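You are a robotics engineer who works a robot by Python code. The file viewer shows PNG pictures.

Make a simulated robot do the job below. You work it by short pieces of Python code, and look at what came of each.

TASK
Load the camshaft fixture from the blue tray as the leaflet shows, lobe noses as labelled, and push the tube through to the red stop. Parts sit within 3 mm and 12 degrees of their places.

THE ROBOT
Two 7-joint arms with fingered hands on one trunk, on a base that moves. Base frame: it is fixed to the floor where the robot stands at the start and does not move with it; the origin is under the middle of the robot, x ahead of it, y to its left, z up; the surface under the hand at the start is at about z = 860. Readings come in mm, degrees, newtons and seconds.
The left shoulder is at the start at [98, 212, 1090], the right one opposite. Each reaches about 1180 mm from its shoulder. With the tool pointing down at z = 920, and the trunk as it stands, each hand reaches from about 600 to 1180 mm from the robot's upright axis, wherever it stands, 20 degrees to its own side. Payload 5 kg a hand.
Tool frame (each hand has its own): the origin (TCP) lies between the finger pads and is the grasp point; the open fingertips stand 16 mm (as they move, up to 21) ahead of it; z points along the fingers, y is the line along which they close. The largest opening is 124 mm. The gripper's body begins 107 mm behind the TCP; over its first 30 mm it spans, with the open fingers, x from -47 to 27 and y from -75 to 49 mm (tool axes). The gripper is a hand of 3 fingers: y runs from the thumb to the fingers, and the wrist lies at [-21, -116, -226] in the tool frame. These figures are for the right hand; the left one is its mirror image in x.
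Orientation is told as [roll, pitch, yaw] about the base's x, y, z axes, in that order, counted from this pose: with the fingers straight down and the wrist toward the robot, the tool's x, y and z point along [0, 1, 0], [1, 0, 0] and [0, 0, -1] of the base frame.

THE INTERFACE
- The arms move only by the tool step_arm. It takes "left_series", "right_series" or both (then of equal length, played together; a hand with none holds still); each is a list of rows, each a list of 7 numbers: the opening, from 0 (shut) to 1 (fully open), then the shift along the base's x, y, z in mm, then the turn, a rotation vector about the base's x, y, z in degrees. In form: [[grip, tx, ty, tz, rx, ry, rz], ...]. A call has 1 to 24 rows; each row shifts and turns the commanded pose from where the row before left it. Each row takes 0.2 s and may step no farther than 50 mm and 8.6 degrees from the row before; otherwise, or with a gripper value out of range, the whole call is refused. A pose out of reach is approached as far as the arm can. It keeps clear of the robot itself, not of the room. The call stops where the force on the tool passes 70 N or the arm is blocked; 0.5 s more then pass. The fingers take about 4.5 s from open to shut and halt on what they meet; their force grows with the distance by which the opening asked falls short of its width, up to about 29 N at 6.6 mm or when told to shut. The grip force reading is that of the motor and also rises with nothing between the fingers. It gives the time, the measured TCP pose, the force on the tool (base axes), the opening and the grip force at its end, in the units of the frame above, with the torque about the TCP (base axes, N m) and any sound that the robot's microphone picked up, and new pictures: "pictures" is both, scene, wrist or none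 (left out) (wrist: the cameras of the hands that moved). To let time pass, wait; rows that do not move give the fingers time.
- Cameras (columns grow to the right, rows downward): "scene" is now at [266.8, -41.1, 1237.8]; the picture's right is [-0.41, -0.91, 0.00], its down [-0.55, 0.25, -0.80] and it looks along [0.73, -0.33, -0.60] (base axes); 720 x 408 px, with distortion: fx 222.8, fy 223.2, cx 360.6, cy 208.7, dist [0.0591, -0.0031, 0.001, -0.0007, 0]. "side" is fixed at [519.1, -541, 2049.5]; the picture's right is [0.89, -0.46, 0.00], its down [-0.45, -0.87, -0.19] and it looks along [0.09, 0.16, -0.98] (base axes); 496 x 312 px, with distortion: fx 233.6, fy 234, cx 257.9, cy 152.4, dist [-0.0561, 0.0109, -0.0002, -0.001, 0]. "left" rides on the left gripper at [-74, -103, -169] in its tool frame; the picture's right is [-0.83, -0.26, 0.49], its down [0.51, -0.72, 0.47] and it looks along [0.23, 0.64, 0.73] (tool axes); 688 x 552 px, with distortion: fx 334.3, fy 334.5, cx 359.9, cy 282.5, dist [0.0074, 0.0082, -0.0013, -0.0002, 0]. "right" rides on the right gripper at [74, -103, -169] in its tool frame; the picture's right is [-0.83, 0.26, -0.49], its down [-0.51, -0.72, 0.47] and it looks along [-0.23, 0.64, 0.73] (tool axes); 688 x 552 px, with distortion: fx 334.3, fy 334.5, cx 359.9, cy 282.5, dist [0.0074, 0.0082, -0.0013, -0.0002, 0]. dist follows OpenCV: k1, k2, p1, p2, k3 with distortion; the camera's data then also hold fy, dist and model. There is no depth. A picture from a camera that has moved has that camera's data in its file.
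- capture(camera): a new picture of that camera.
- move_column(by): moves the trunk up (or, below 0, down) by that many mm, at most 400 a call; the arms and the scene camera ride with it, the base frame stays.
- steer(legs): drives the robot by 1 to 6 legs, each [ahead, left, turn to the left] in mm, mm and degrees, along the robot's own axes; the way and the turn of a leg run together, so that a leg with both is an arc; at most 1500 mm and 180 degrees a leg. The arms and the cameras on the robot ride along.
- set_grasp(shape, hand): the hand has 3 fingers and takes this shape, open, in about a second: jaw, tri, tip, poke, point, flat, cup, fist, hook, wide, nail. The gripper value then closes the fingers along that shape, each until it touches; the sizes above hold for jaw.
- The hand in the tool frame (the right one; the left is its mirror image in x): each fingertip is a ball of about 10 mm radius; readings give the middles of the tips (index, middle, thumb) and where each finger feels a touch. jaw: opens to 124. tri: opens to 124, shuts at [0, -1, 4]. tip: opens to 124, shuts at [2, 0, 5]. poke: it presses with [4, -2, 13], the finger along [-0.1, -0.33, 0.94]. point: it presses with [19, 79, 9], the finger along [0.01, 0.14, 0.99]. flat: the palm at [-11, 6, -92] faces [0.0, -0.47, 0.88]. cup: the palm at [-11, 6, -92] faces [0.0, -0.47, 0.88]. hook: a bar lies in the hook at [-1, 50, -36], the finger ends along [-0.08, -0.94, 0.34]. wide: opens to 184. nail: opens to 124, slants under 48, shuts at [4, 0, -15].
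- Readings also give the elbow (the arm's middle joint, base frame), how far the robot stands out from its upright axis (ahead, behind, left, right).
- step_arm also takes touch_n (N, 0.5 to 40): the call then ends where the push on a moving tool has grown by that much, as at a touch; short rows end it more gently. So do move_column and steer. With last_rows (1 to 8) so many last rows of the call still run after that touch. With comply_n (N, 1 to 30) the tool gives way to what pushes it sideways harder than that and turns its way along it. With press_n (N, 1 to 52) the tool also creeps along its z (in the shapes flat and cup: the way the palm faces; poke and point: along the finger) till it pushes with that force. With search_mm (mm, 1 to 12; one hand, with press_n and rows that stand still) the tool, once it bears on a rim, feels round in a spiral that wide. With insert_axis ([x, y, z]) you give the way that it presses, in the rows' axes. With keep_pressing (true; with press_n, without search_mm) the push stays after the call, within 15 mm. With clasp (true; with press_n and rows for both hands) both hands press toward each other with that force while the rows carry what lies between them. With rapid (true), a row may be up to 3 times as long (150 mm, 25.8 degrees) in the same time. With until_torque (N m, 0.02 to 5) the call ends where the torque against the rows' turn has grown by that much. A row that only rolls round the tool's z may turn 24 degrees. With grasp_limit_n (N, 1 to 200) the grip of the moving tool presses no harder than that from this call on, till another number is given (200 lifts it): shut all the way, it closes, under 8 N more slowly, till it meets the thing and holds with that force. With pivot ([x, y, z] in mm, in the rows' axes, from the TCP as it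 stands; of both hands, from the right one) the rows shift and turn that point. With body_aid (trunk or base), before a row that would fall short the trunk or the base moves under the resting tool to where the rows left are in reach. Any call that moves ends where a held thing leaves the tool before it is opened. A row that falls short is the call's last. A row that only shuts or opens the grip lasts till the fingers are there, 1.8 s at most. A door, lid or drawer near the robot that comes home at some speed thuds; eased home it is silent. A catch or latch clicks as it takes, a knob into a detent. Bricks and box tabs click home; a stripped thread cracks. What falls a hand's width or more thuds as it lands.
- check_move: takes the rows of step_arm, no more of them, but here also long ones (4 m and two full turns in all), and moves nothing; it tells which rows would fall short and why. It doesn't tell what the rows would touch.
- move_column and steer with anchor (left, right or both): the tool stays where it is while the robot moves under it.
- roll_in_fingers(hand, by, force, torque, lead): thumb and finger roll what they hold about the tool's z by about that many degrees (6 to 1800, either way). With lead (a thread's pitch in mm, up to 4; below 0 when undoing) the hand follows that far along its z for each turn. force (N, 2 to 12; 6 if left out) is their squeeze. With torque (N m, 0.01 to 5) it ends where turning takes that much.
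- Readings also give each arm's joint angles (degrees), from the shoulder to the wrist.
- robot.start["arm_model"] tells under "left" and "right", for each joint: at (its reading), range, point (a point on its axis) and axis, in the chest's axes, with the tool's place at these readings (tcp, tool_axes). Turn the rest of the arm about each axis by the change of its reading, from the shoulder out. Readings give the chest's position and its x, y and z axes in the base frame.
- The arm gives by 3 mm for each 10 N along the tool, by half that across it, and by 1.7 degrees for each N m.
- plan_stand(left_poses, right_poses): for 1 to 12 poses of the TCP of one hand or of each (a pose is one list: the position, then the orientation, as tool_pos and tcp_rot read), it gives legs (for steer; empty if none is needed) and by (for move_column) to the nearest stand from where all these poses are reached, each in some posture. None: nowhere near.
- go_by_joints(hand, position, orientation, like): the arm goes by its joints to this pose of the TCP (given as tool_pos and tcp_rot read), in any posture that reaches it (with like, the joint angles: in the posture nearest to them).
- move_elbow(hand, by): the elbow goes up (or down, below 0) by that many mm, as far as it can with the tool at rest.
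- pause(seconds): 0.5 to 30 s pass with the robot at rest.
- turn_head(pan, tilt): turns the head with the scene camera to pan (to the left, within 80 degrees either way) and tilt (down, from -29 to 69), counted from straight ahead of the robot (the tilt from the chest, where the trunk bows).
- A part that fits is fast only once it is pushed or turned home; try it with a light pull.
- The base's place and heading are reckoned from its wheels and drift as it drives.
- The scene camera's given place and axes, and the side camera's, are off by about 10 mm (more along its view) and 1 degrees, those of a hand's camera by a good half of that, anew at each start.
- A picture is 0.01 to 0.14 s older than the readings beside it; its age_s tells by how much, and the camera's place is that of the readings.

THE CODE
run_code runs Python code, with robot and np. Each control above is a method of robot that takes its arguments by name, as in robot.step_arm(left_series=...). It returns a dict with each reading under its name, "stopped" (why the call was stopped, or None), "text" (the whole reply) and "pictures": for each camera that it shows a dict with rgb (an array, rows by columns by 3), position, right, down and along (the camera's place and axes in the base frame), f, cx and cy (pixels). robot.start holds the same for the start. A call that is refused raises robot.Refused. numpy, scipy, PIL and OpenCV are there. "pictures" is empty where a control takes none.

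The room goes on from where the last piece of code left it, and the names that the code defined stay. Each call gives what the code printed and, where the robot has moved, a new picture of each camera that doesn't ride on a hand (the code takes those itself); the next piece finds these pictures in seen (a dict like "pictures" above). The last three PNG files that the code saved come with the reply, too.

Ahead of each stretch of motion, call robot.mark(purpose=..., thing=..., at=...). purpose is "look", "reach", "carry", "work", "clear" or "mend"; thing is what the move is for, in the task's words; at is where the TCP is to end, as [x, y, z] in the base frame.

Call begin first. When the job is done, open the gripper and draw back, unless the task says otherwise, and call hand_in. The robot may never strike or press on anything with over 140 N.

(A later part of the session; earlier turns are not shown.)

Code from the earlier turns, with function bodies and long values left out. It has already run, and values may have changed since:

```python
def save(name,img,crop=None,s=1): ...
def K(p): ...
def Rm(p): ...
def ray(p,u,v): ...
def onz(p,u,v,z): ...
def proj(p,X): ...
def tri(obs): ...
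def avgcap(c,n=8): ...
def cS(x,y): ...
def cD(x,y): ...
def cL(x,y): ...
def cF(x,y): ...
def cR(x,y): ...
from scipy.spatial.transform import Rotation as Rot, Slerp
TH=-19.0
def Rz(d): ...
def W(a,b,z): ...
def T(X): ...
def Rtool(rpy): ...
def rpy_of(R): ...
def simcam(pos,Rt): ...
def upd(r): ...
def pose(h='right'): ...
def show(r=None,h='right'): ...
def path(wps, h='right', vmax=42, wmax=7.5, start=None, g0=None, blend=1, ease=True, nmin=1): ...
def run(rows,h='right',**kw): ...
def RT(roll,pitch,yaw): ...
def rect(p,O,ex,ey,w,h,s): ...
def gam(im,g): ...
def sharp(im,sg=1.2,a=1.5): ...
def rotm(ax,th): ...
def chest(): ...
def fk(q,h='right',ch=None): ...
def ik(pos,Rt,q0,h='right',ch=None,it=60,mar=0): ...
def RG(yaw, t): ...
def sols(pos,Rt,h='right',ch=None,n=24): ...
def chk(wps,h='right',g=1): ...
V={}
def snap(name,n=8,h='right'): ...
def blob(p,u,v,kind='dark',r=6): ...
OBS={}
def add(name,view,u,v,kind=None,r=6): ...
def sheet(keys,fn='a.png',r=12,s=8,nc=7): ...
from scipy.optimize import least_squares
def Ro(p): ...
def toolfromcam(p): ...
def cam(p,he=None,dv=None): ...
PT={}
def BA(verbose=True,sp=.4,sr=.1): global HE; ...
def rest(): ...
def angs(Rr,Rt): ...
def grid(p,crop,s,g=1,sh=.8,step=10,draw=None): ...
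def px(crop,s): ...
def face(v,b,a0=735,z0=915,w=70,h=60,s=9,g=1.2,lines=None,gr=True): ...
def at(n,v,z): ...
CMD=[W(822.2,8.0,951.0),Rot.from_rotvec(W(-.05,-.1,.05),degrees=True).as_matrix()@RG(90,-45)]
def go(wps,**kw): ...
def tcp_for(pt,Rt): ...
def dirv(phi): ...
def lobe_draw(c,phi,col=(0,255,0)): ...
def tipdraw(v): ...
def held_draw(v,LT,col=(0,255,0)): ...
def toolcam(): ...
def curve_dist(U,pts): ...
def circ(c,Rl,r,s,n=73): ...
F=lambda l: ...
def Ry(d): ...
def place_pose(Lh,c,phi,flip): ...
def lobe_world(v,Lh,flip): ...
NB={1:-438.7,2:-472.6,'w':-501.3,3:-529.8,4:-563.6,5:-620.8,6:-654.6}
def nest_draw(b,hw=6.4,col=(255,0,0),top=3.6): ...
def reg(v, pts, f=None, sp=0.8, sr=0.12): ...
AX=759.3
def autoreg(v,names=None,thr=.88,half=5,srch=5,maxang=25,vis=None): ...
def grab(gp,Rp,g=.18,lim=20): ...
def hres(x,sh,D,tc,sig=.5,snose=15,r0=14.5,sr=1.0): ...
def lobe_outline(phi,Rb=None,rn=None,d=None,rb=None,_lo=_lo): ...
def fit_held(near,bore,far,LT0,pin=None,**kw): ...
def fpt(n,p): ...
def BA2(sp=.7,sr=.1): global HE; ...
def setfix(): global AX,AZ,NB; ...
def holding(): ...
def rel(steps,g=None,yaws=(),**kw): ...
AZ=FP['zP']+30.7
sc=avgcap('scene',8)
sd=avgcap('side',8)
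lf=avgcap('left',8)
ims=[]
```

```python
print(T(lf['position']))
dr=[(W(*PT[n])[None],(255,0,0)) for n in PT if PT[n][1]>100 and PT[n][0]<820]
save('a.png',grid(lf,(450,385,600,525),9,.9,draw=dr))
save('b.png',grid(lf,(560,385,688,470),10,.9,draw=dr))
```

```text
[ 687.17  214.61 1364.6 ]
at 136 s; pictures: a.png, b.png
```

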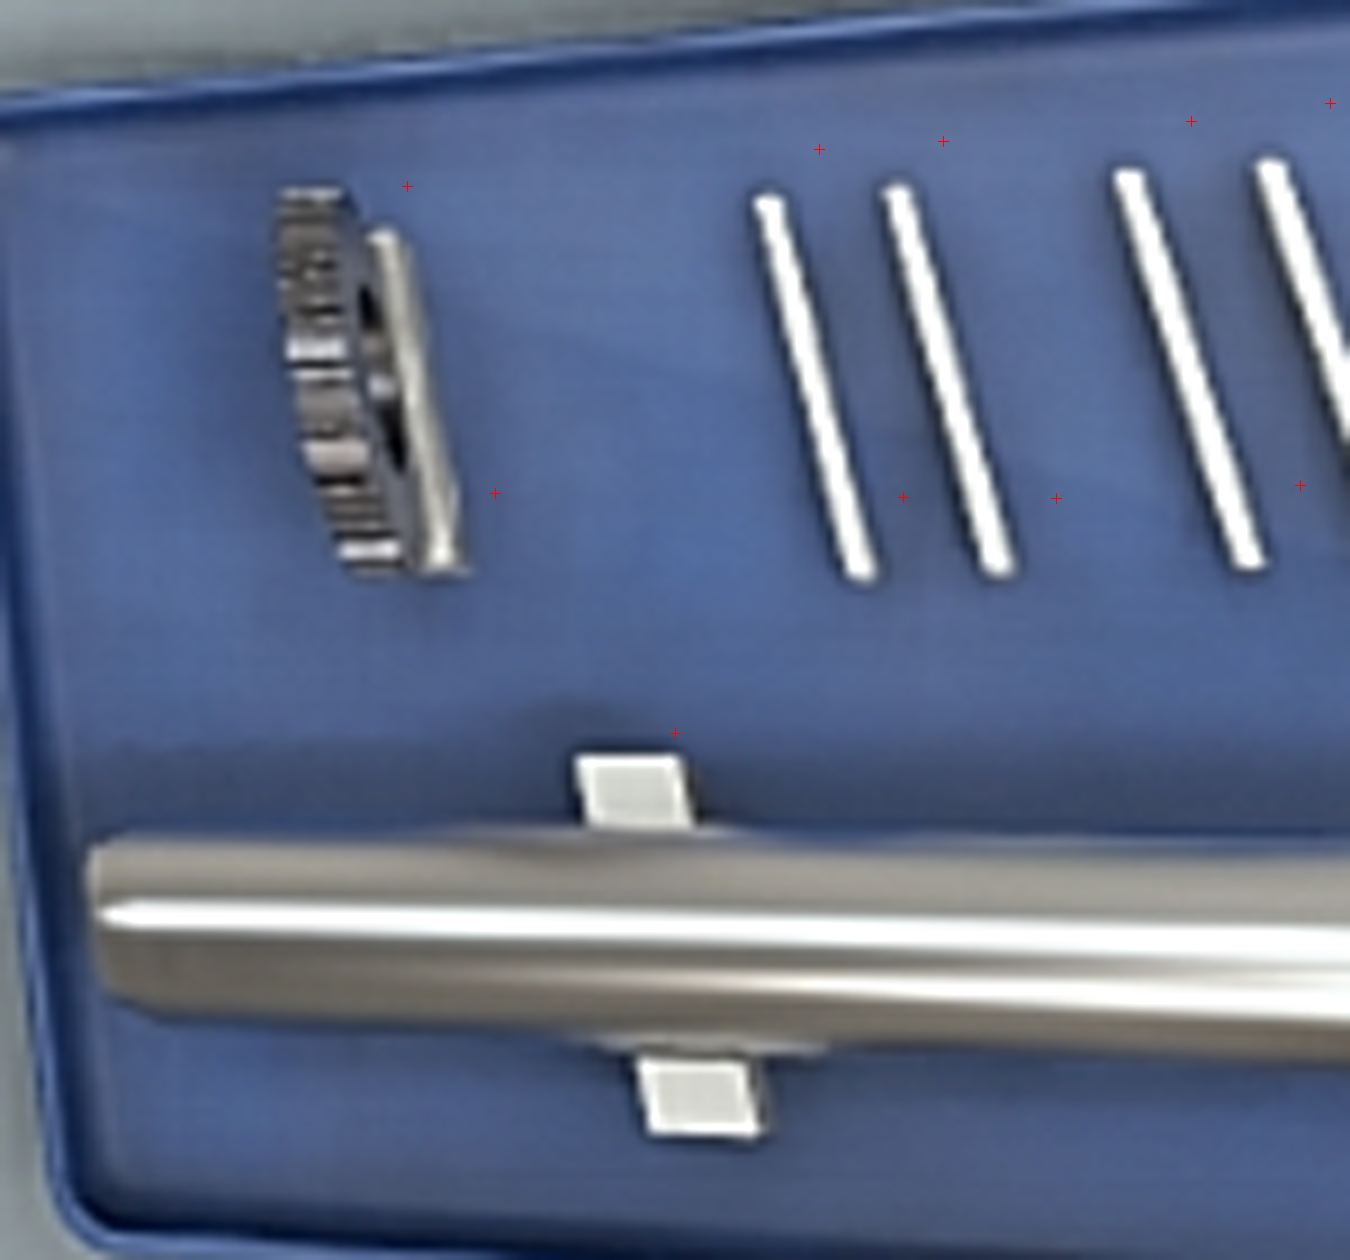

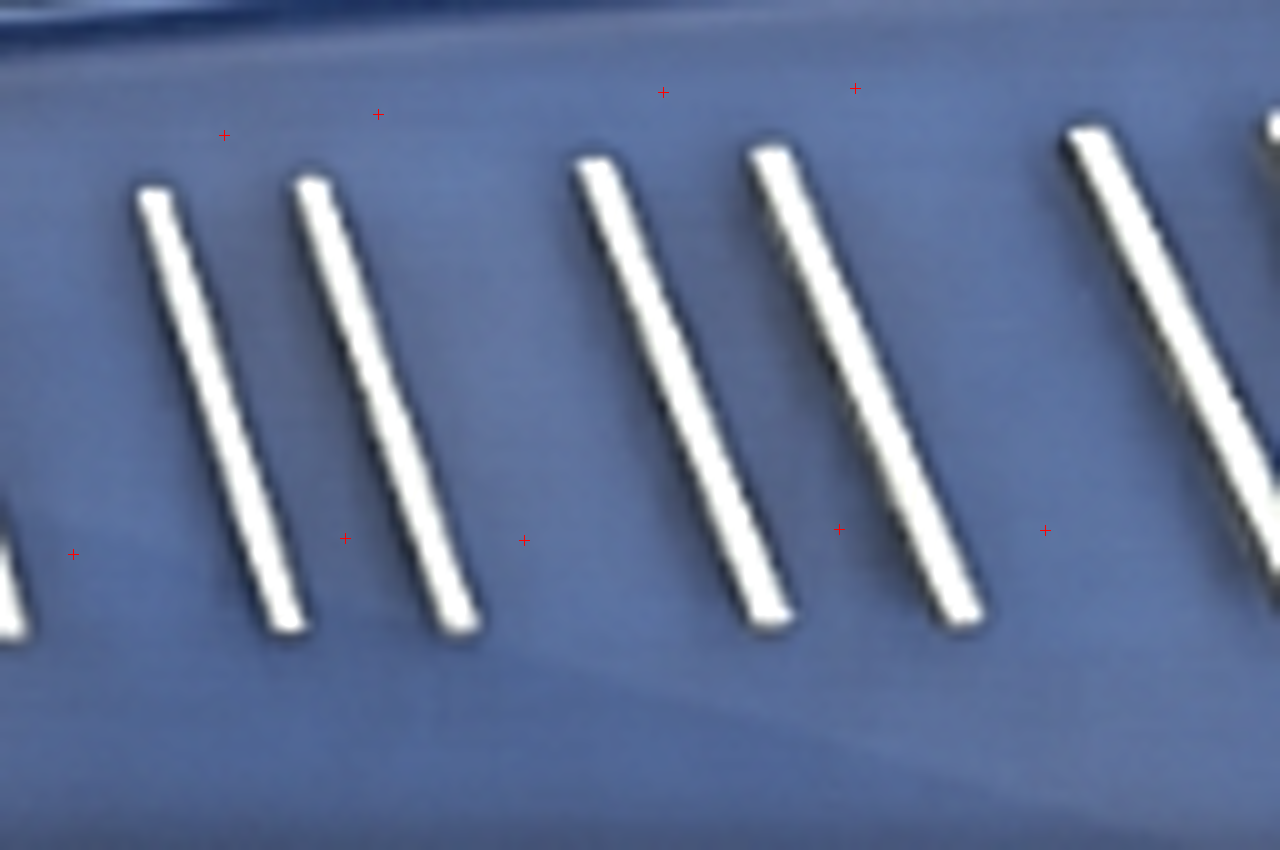

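```python
fa=px((450,385),9); fb=px((560,385),10)
ob={'l1f':fa(768,196),'l1n':fa(862,581),'r1f':fa(897,185),'r1n':fa(998,576),'l2f':fb(153,187),'l2n':fb(289,634),'r2f':fb(311,176),'r2n':fb(460,634),'l3f':fb(593,157),'l3n':fb(771,627),'r3f':fb(770,146),'r3n':fb(962,624),'l4f':fb(1088,127)}
def railpt(n):
    k=int(n[1]); return W(790.0 if n[2]=='f' else 745.0,225.5-44.25*(k-1)+(8.2 if n[0]=='l' else -8.2),873)
X=np.array([railpt(n) for n in ob]); U=np.array(list(ob.values()))
def adj(p,x):
    q=dict(p); Rr=Rot.from_rotvec(x[3:],degrees=True).as_matrix()
    for k in('right','down','along'): q[k]=Rr@np.array(p[k])
    q['position']=np.array(p['position'])+x[:3]; return q
s=least_squares(lambda x:np.r_[((proj(adj(lf,x),X)-U)/.4).ravel(),x[:3]/5,x[3:]/.7],np.zeros(6))
LF=adj(lf,s.x); print(s.x,np.round(proj(LF,X)-U,1).tolist())
def wheel_draw(c,R=25,rb=11.5,hw=3.5,Rl=np.eye(3)):
    return [((circ(np.array(c),Rl,r,s))@Rz(TH).T,col) for r,s,col in((R,-hw,(0,255,0)),(R,hw,(255,0,0)),(rb,-hw,(0,255,0)),(rb,hw,(255,0,0)))]
def wshow(c,vs,n='a.png',**k):
    ims=[]
    for v in vs:
        cc=cam(v) if isinstance(v,str) else v
        x,y=proj(cc,W(*c))[0].round().astype(int); x=min(max(x,40),688-40); y=min(max(y,40),552-40)
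        ims.append(grid(cc,(x-40,y-40,x+40,y+40),7,.7,draw=wheel_draw(c,**k)))
    if len(ims)%2: ims.append(ims[0]*0)
    h=len(ims)//2; save(n,np.vstack([np.hstack(ims[:h]),np.hstack(ims[h:])]))
wshow((767.5,292,891),['v30','v36','v43',LF])
```

```text
[12.79 -1.59 -0.86 -0.99  0.93 -0.61] [[-1.0, 1.7], [-1.1, -1.0], [-0.8, 1.8], [-0.4, -1.0], [-0.4, 1.6], [-0.3, -1.2], [-0.1, 1.4], [0.1, -1.7], [0.5, 1.2], [0.4, -1.8], [0.7, 1.0], [0.9, -1.9], [1.0, 0.6]]
at 136 s; pictures: a.png
```

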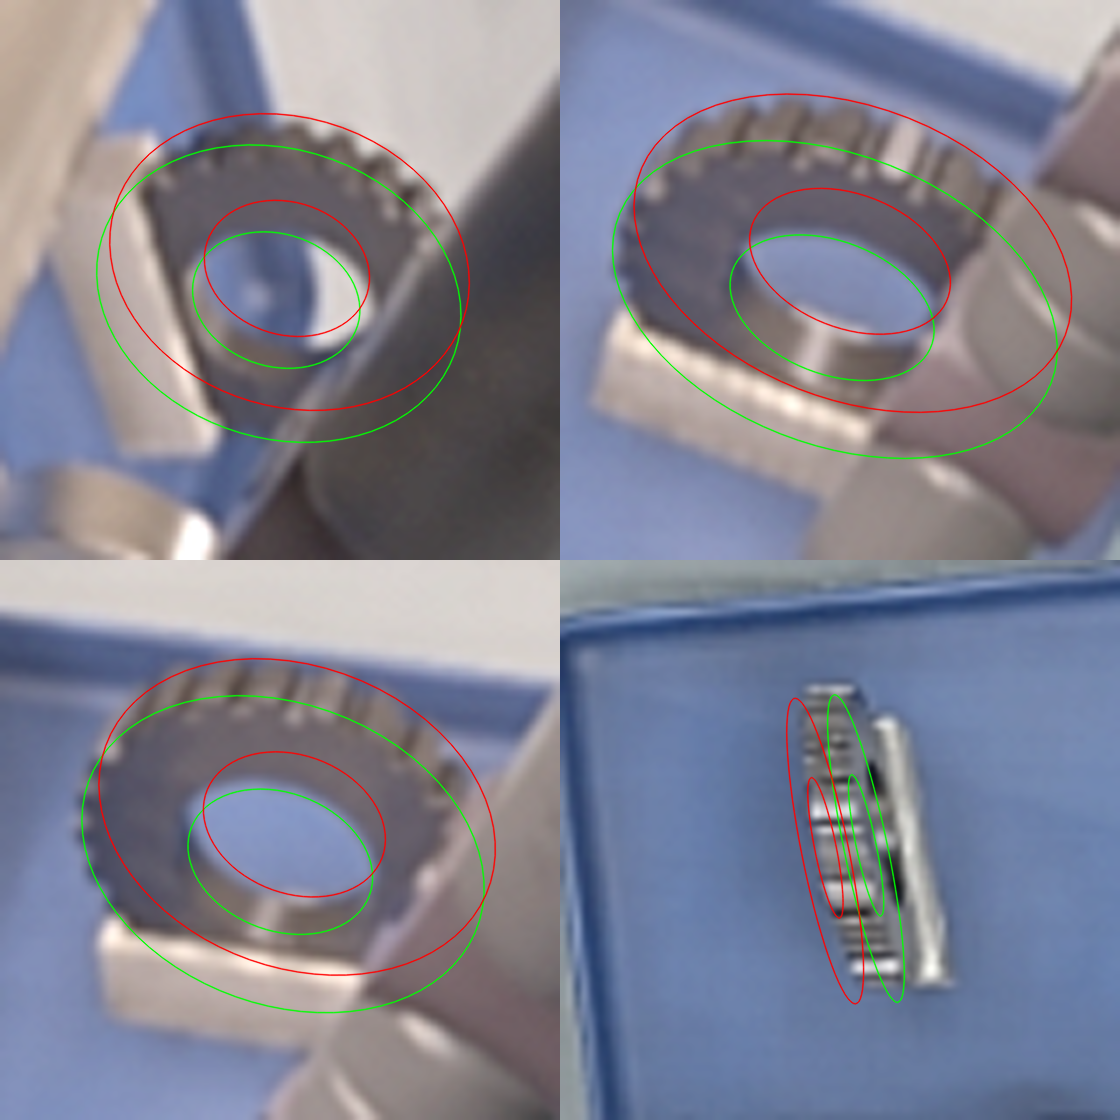

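```python
def railpt(n,hl=22.5,pitch=44.25,hs=8.2):
    k=int(n[1]); return W(767.5+(hl if n[2]=='f' else -hl),181.25-pitch*(k-2)+(hs if n[0]=='l' else -hs),873)
def res(x):
    X=np.array([railpt(n,x[6],44.25,x[7]) for n in ob]); return np.r_[((proj(adj(lf,x[:6]),X)-U)/.4).ravel(),x[:3]/5,x[3:6]/.7]
s=least_squares(res,np.r_[np.zeros(6),22.5,8.2]); LF=adj(lf,s.x[:6]); print(s.x,np.round(s.fun[:-6]*.4,1))
wshow((767.5,289,892),['v30','v36','v43',LF])
for t in(-5,0,5,10,15,20):
    Rp=RG(90,t); gp=tcp_for(W(767.5,289,912),Rp)
    r_=chk([(W(755,-400,1000),RG(88,t)),(W(755,200,1000),Rp),(gp+[0,0,25],Rp),(gp,Rp)],g=.18); print(t,r_['text'][:300])
```

```text
[ 1.37 -5.31  7.6  -0.52 -0.17  0.2  24.41  8.11] [-0.1 -0.2 -0.1 -0.4 -0.3  0.   0.2 -0.1 -0.2  0.1  0.2  0.  -0.3  0.2
  0.1 -0.2 -0.   0.2  0.4  0.1 -0.3  0.1  0.5  0.2 -0.2  0. ]
-5 right hand would fall short: row 3, 4 (row 3: joint 2 at its end (1 is at the shoulder); short by 24.0 mm and 0.0 degrees; another posture of the arm reaches the last pose; with body_aid the robot looks for a place from which the rows are in reach)
right fingertips at the last pose, as now bent (bas
0 right hand would fall short: row 3, 4 (row 3: joint 2 at its end (1 is at the shoulder); short by 13.0 mm and 0.0 degrees; another posture of the arm reaches the last pose; with body_aid the robot looks for a place from which the rows are in reach)
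right fingertips at the last pose, as now bent (bas
5 every row is in reach
right fingertips at the last pose, as now bent (base frame): [[828.0, 40.0, 910.0], [829.0, 16.0, 981.0], [817.0, 2.0, 913.0]]
10 every row is in reach
right fingertips at the last pose, as now bent (base frame): [[828.0, 40.0, 910.0], [823.0, 18.0, 982.0], [817.0, 2.0, 913.0]]
15 every row is in reach
right fingertips at the last pose, as now bent (base frame): [[828.0, 40.0, 910.0], [817.0, 20.0, 982.0], [817.0, 2.0, 913.0]]
20 every row is in reach
right fingertips at the last pose, as now bent (base frame): [[828.0, 40.0, 910.0], [811.0, 22.0, 981.0], [816.0, 2.0, 913.0]]
at 136 s; pictures: scene, side, a.png
```

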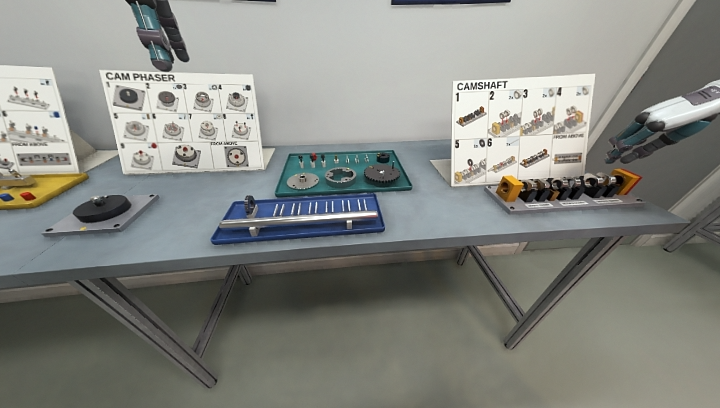

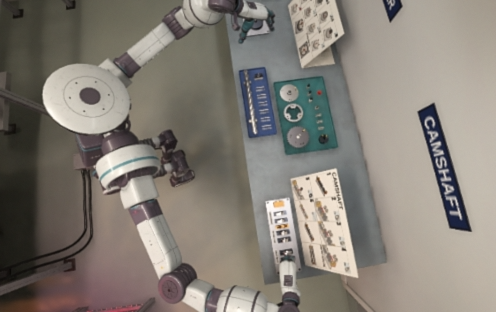

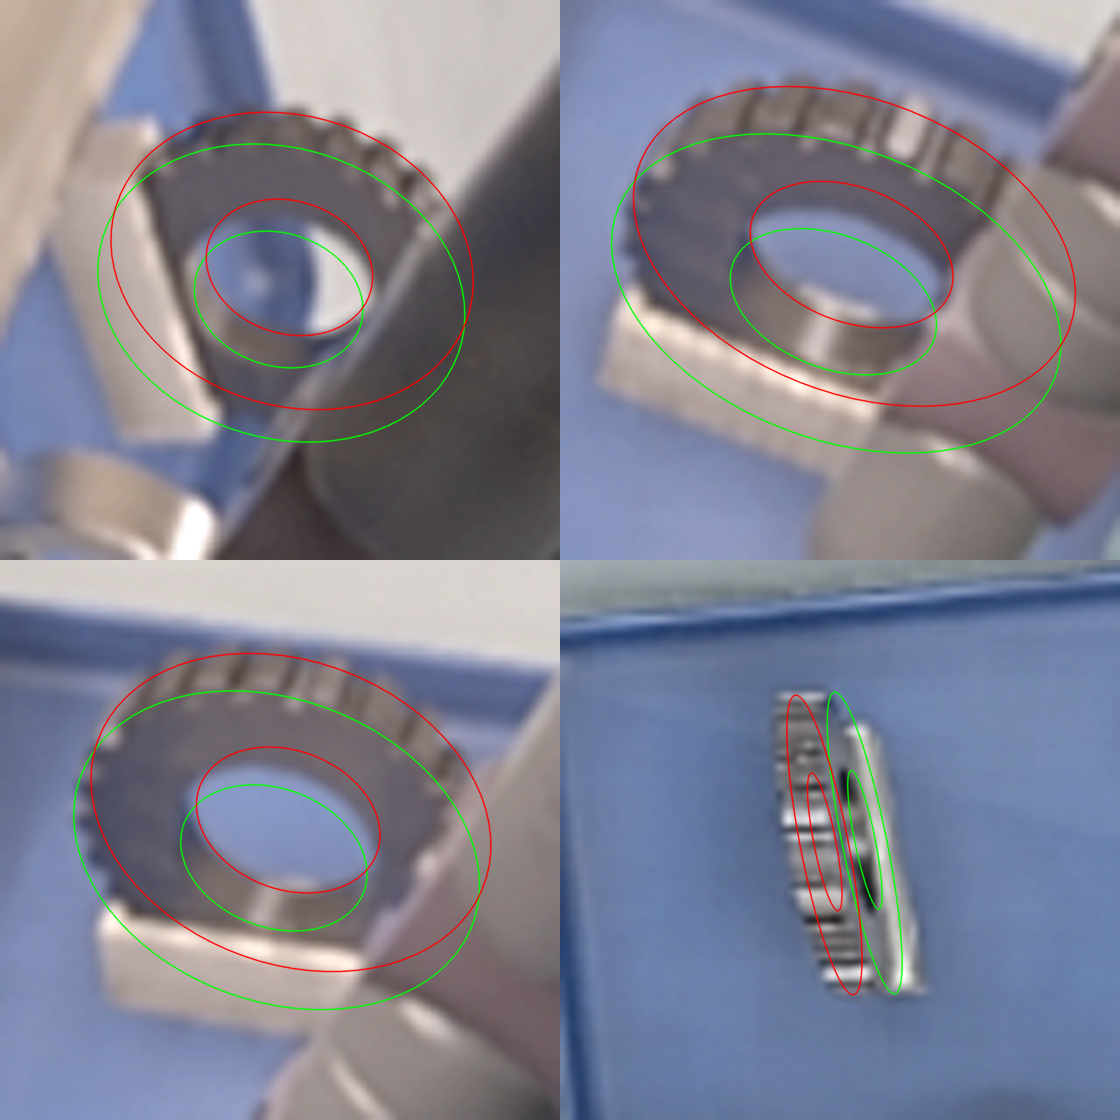

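```python
wshow((768,291,892),['v30','v44','v43',LF],R=24.3,rb=11.5,hw=3.6)
save('b.png',np.hstack([face(v,287.4,735,925,66,66,9,.7) for v in('v43','v30')]))
```

```text
at 136 s; pictures: a.png, b.png
```

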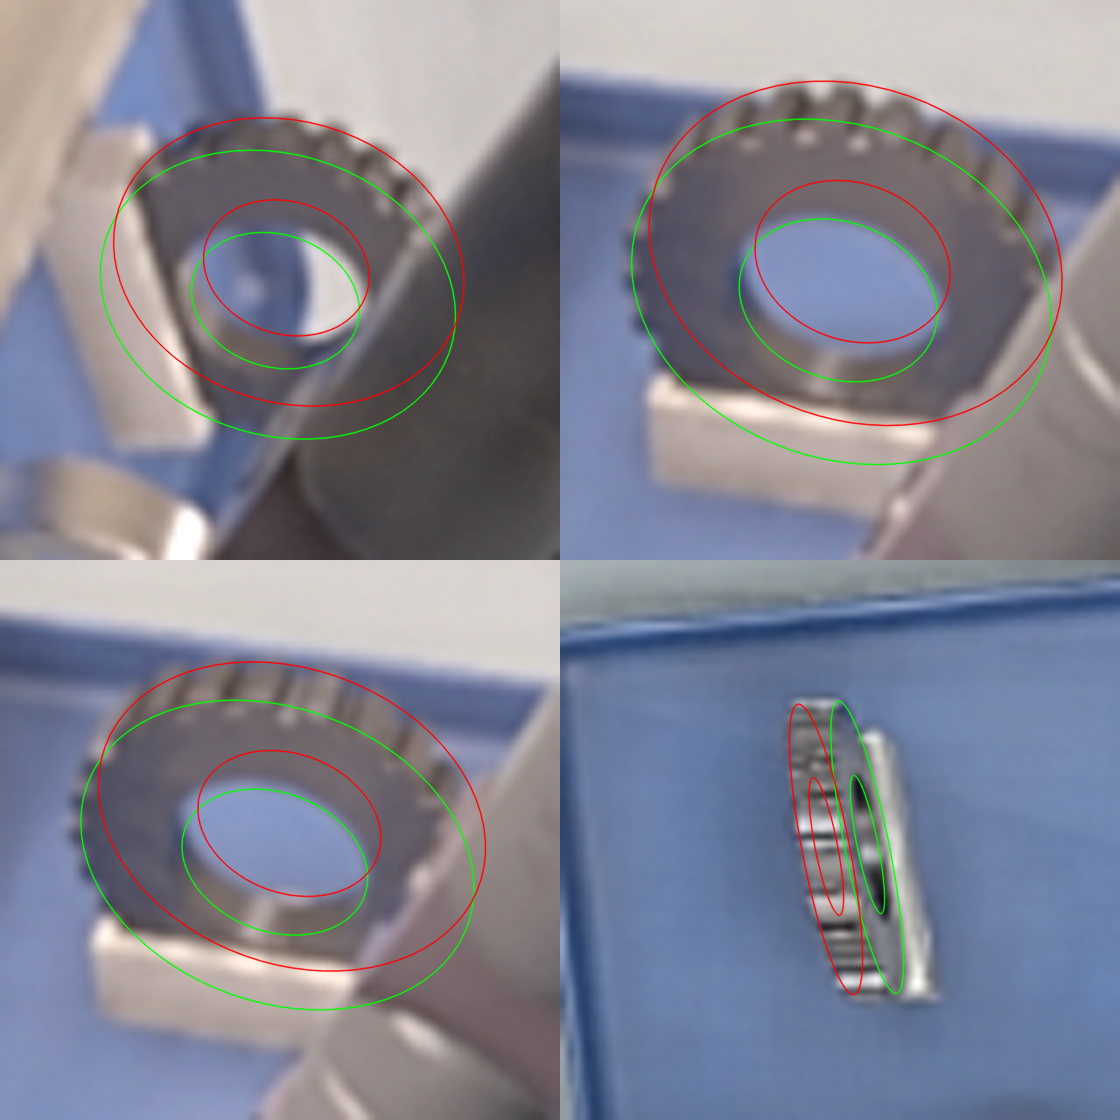

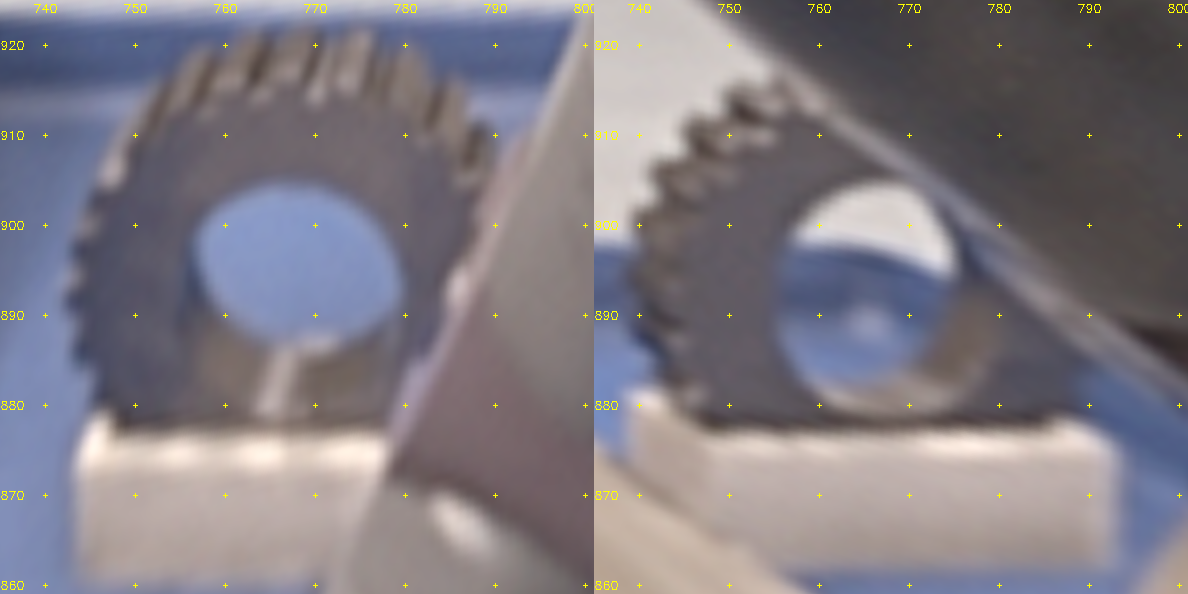

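```python
WC=np.array([767.7,291,891.7])
Rp=RG(90,12); gp=tcp_for(W(*(WC+[0,0,19])),Rp)
CMD[0],CMD[1]=cam('v48')['tp'],cam('v48')['tR']
robot.mark(purpose='reach',thing='toothed wheel',at=[float(x) for x in gp])
r=go([(W(760,-590,1003),RG(86,15),.16),(W(760,215,995),Rp,.18),(gp+W(-3,-14,50),Rp,.18),(gp+[0,0,26],Rp,.18,20)],hold=1)
snap('v49'); autoreg('v49')
x,y=proj(cam('v49'),W(*WC))[0].round().astype(int)
save('a.png',grid('v49',(x-70,y-70,x+70,y+70),8,.7,draw=wheel_draw(WC,24.3,12.4,3.6)+tipdraw('v49')))
save('b.png',grid('v49',(0,0,688,552),2,.8,draw=[(W(*PT[n])[None],(255,0,0)) for n in PT if PT[n][1]>100]))
```

```text
t 143.4 stop None | T [771.22 292.1  939.7 ] rpyT [-12.1  -0.3  89.8] | F(T) [-0.64  0.31 -0.8 ] M(T) [-0.04  0.04 -0.03] open 22.2 gf 0.1
   q [-47.4, 146.7, 90.2, 94.2, 91.3, -54.6, -12.5] tips [[2.0, 20.8, 4.8], [-12.8, -3.6, -56.8], [-0.7, -23.1, 3.1]] elbow [ 635.07 -252.39 1135.5 ]
    right joints allow a turn about the tool's z of [40.0, 0.0]
   rest [771.14 291.62 942.  ] err [2.63 0.62 0.94] [ 0.25 -0.19 -0.15]
few marks {}
at 143 s; pictures: scene, side, a.png, b.png
```

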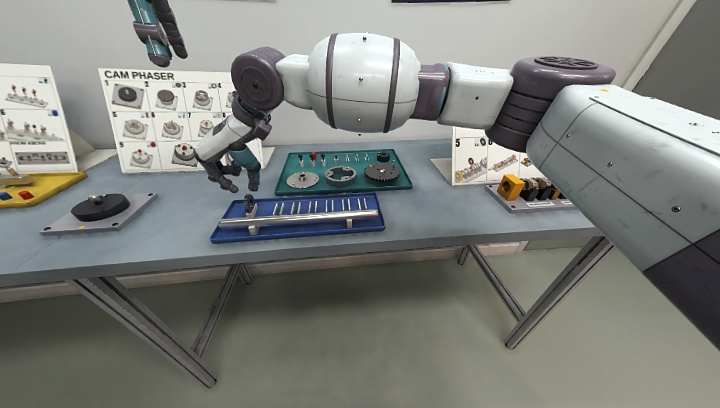

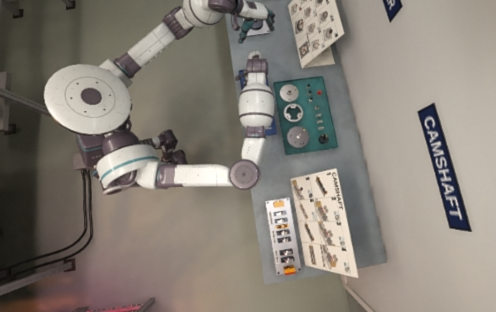

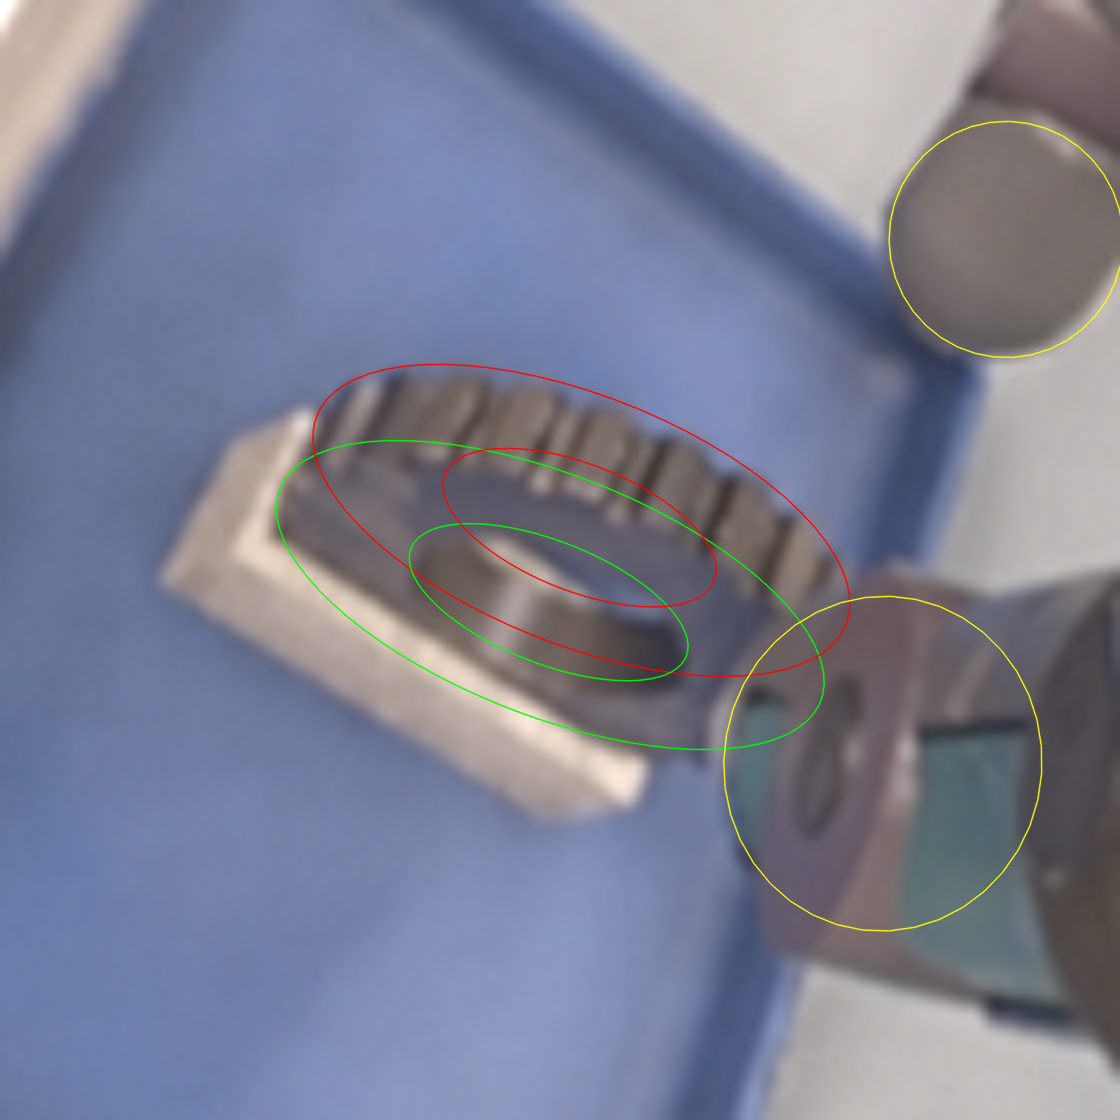

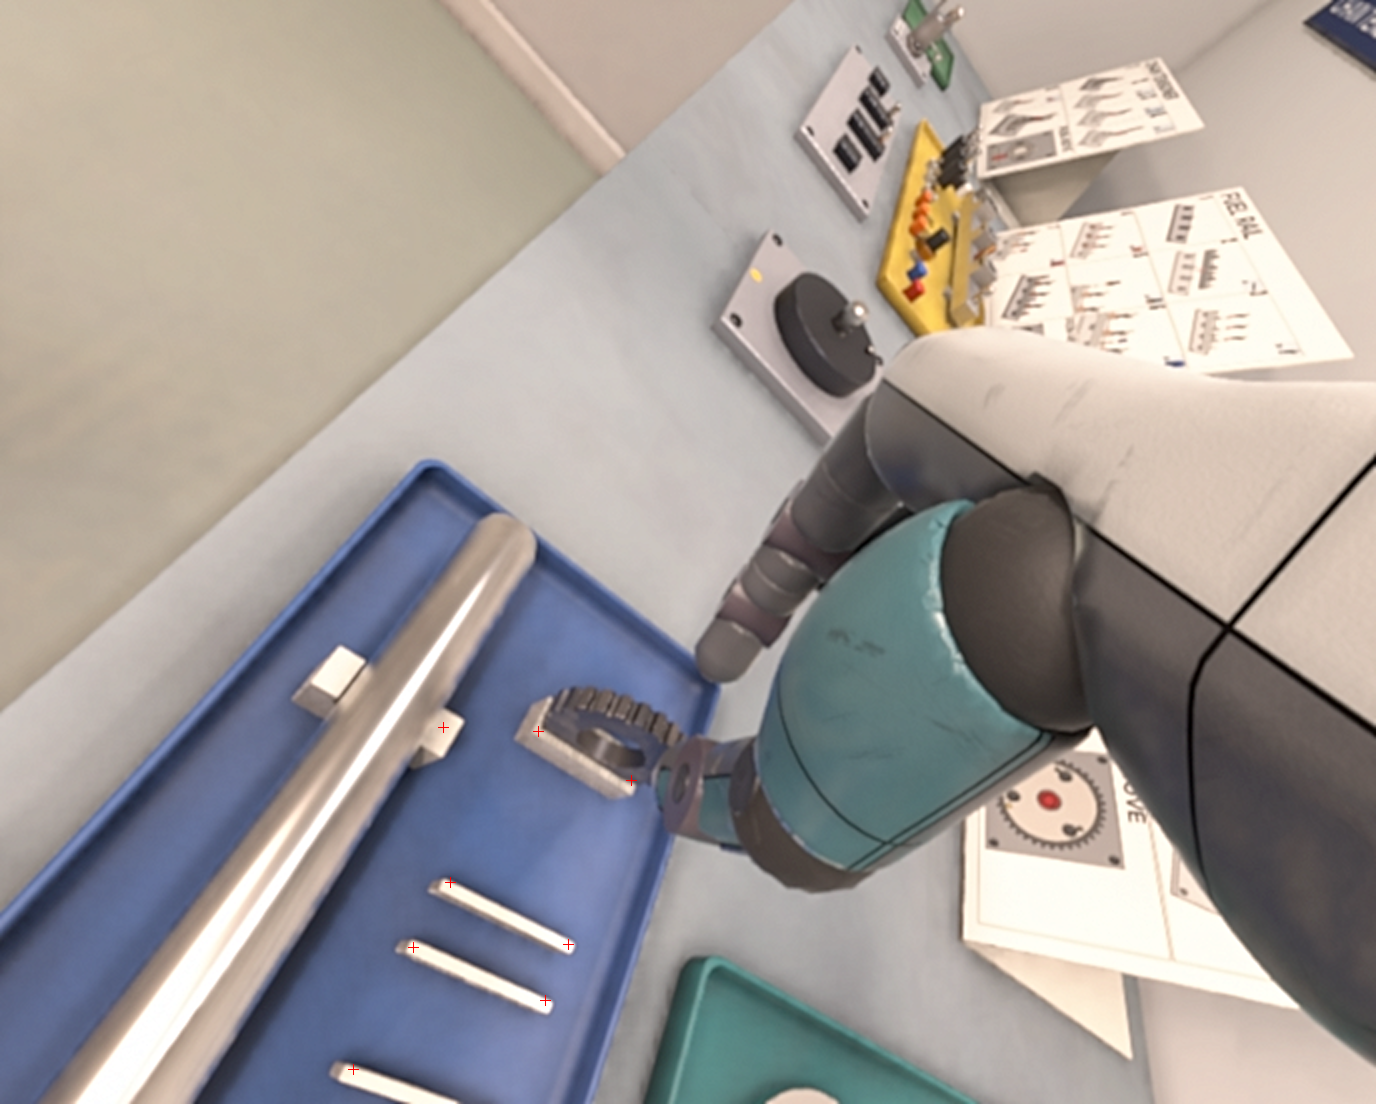

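```python
for t in(12,15,18):
    R2=RG(90,t); g2=tcp_for(W(*(WC+[0,-.5,19])),R2)
    r_=chk([(g2,R2)],g=.18); print(t,T(g2),r_['text'][:400])
def rails_draw(ks=(1,2)):
    out=[]
    for k in ks:
        for sgn in(1,-1):
            b=181.25-44.25*(k-2)+8.1*sgn
            out.append((np.array([[743.6,b-1.5,873],[791.4,b-1.5,873],[791.4,b+1.5,873],[743.6,b+1.5,873],[743.6,b-1.5,873]])@Rz(TH).T,(255,0,0)))
    return out
save('a.png',grid('v49',(150,420,310,552),8,1.3,draw=rails_draw()))
```

```text
12 [768.51 290.5  915.06] every row is in reach
right fingertips at the last pose, as now bent (base frame): [[825.0, 44.0, 911.0], [819.0, 21.0, 975.0], [813.0, 4.0, 913.0]]
15 [768.28 290.5  915.1 ] every row is in reach
right fingertips at the last pose, as now bent (base frame): [[825.0, 44.0, 911.0], [816.0, 22.0, 975.0], [813.0, 4.0, 913.0]]
18 [768.05 290.5  915.12] every row is in reach
right fingertips at the last pose, as now bent (base frame): [[825.0, 44.0, 911.0], [813.0, 23.0, 974.0], [813.0, 4.0, 913.0]]
at 143 s; pictures: scene, side, a.png
```

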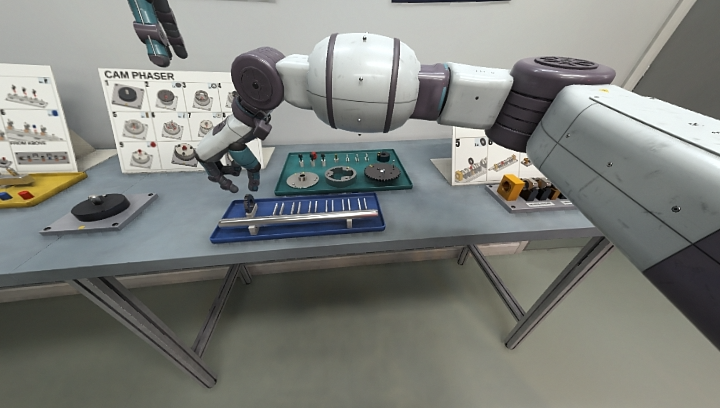

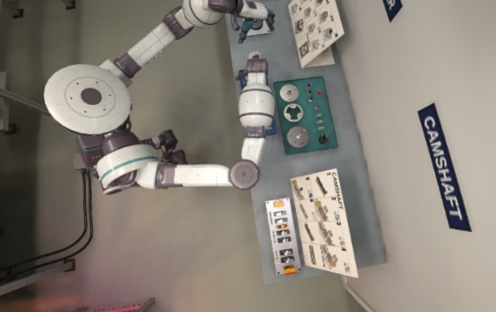

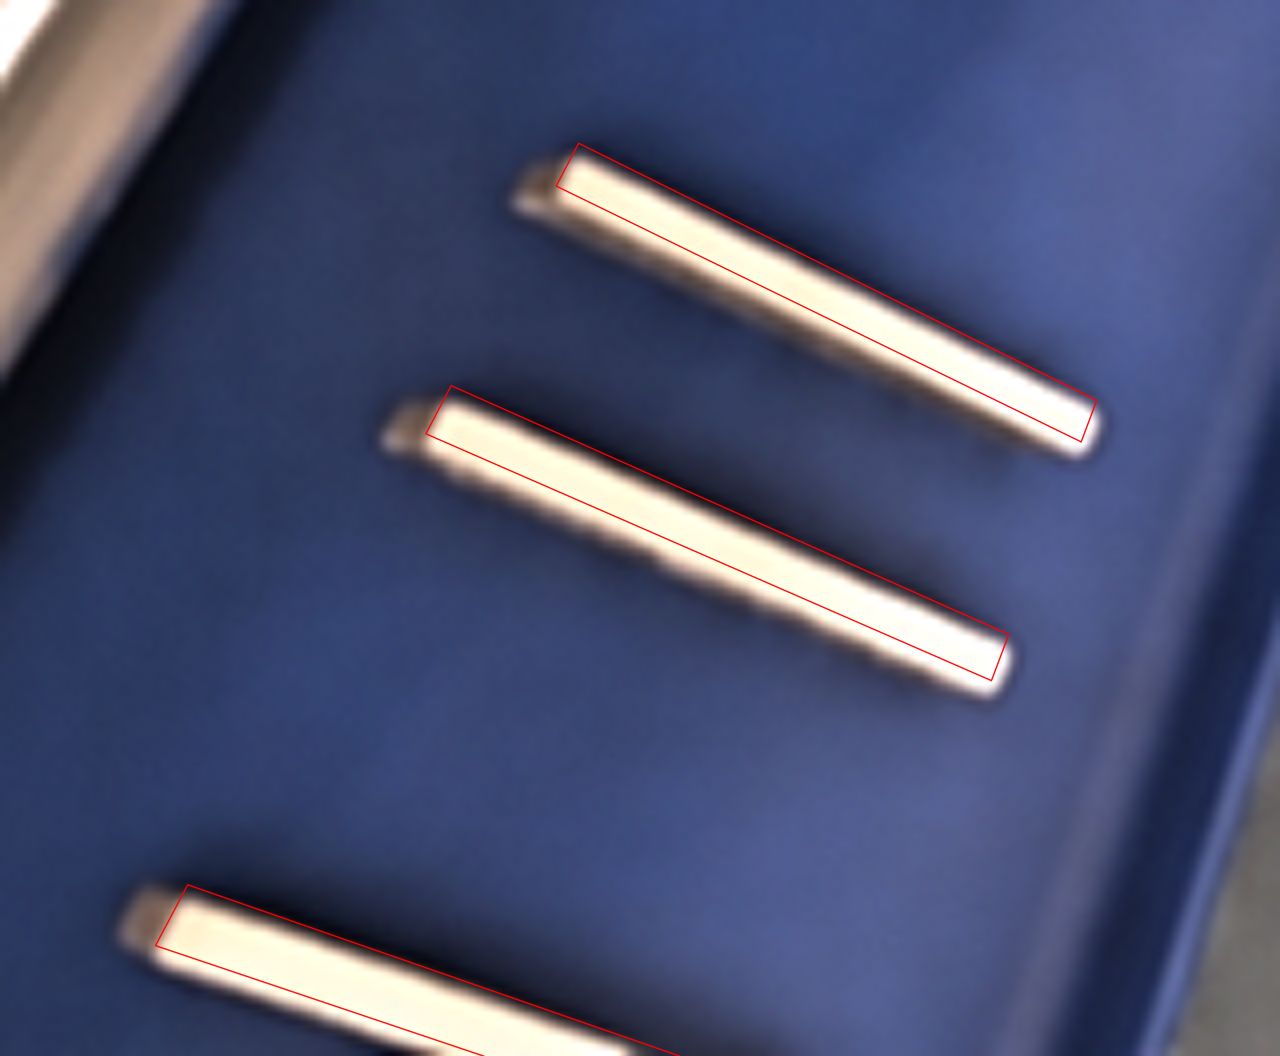

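```python
Rp=RG(90,14); gp=tcp_for(W(*(WC+[0,0,19])),Rp)
CMD[0]=W(770.3,292.3,941)
r=grab(gp,Rp,.18,18); print(r.get('right_touch'))
snap('v50')
x,y=proj(cam('v50'),W(*WC))[0].round().astype(int)
save('a.png',grid('v50',(x-70,y-70,x+70,y+70),8,.7,draw=wheel_draw(WC,24.3,12.4,3.6)+tipdraw('v50')))
```

```text
t 146.6 stop None | T [768.76 291.25 914.4 ] rpyT [-13.8  -0.2  90.1] | F(T) [-0.1  0.6 -0.5] M(T) [ 0.06 -0.02 -0.1 ] open 4.8 gf 17.6
   q [-48.2, 146.1, 88.2, 96.1, 87.9, -52.0, -11.2] tips [[4.9, 9.7, 5.1], [-13.4, -4.4, -69.2], [1.1, -12.1, 2.9]] elbow [ 634.37 -258.03 1129.  ]
    left_mean force [0.15, 0.0, -0.17]
    right_mean force [0.29, 0.54, 0.0]
    right_touch [[4.6, 2.9, 4.2], None, [0.8, -4.8, 3.1]]
    right joints allow a turn about the tool's z of [40.0, 0.0]
[[4.6, 2.9, 4.2], None, [0.8, -4.8, 3.1]]
at 147 s; pictures: scene, side, a.png
```

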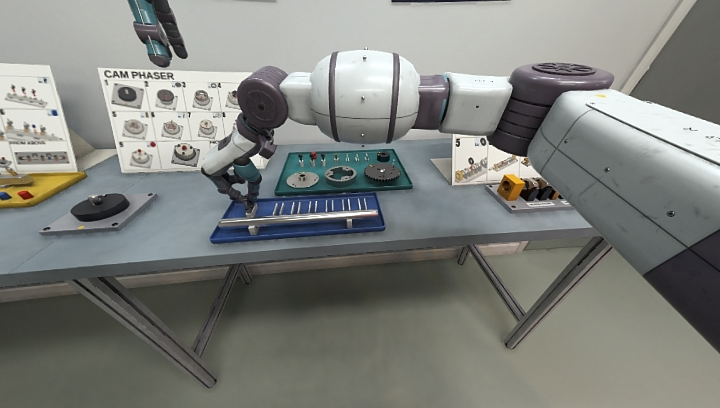

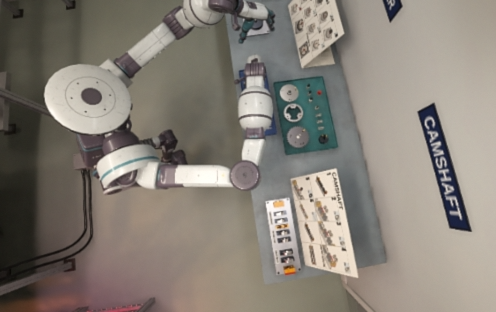

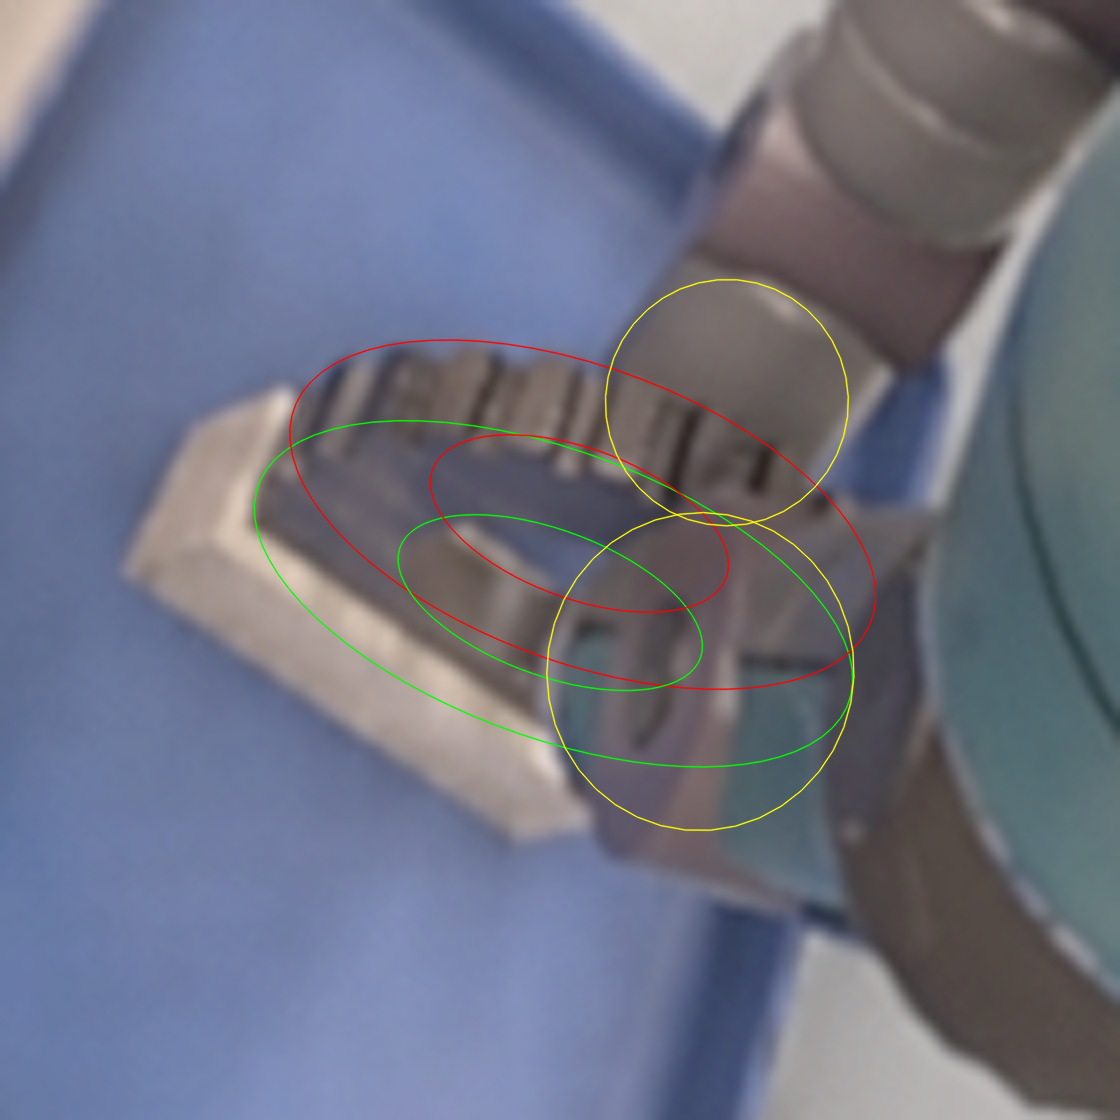

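```python
robot.mark(purpose='carry',thing='toothed wheel',at=[float(x) for x in W(AX+1,NB['w'],AZ+30)])
r=go([(gp+[0,0,16],Rp,0,7),(gp+W(-2,-12,55),Rp,0,25),(W(760,190,995),RG(89,14),0),(W(757,-240,1000),RG(83,14),0)],hold=1)
snap('v51')
save('a.png',grid('v51',(240,300,380,440),8,.9,draw=tipdraw('v51')))
```

```text
t 151.2 stop None | T [ 754.4  -240.81  998.8 ] rpyT [-14.   -1.9  83.2] | F(T) [-0.1  0.6 -1.8] M(T) [ 0.   -0.01 -0.01] open 4.0 gf 18.0
   q [-40.2, 91.1, 92.4, 109.1, 113.9, -68.2, -49.0] tips [[3.4, 8.8, 5.3], [-13.1, -2.5, -71.1], [1.0, -12.5, 3.3]] elbow [ 357.88 -605.05 1100.6 ]
    right_touch [[3.6, 3.2, 4.8], None, [0.9, -4.9, 1.9]]
    right joints allow a turn about the tool's z of [140.0, -140.0]
   rest [ 755.27 -241.19  998.54] err [-1.73 -1.19 -1.46] [ 0.05 -0.15  0.13]
at 151 s; pictures: scene, side, a.png
```

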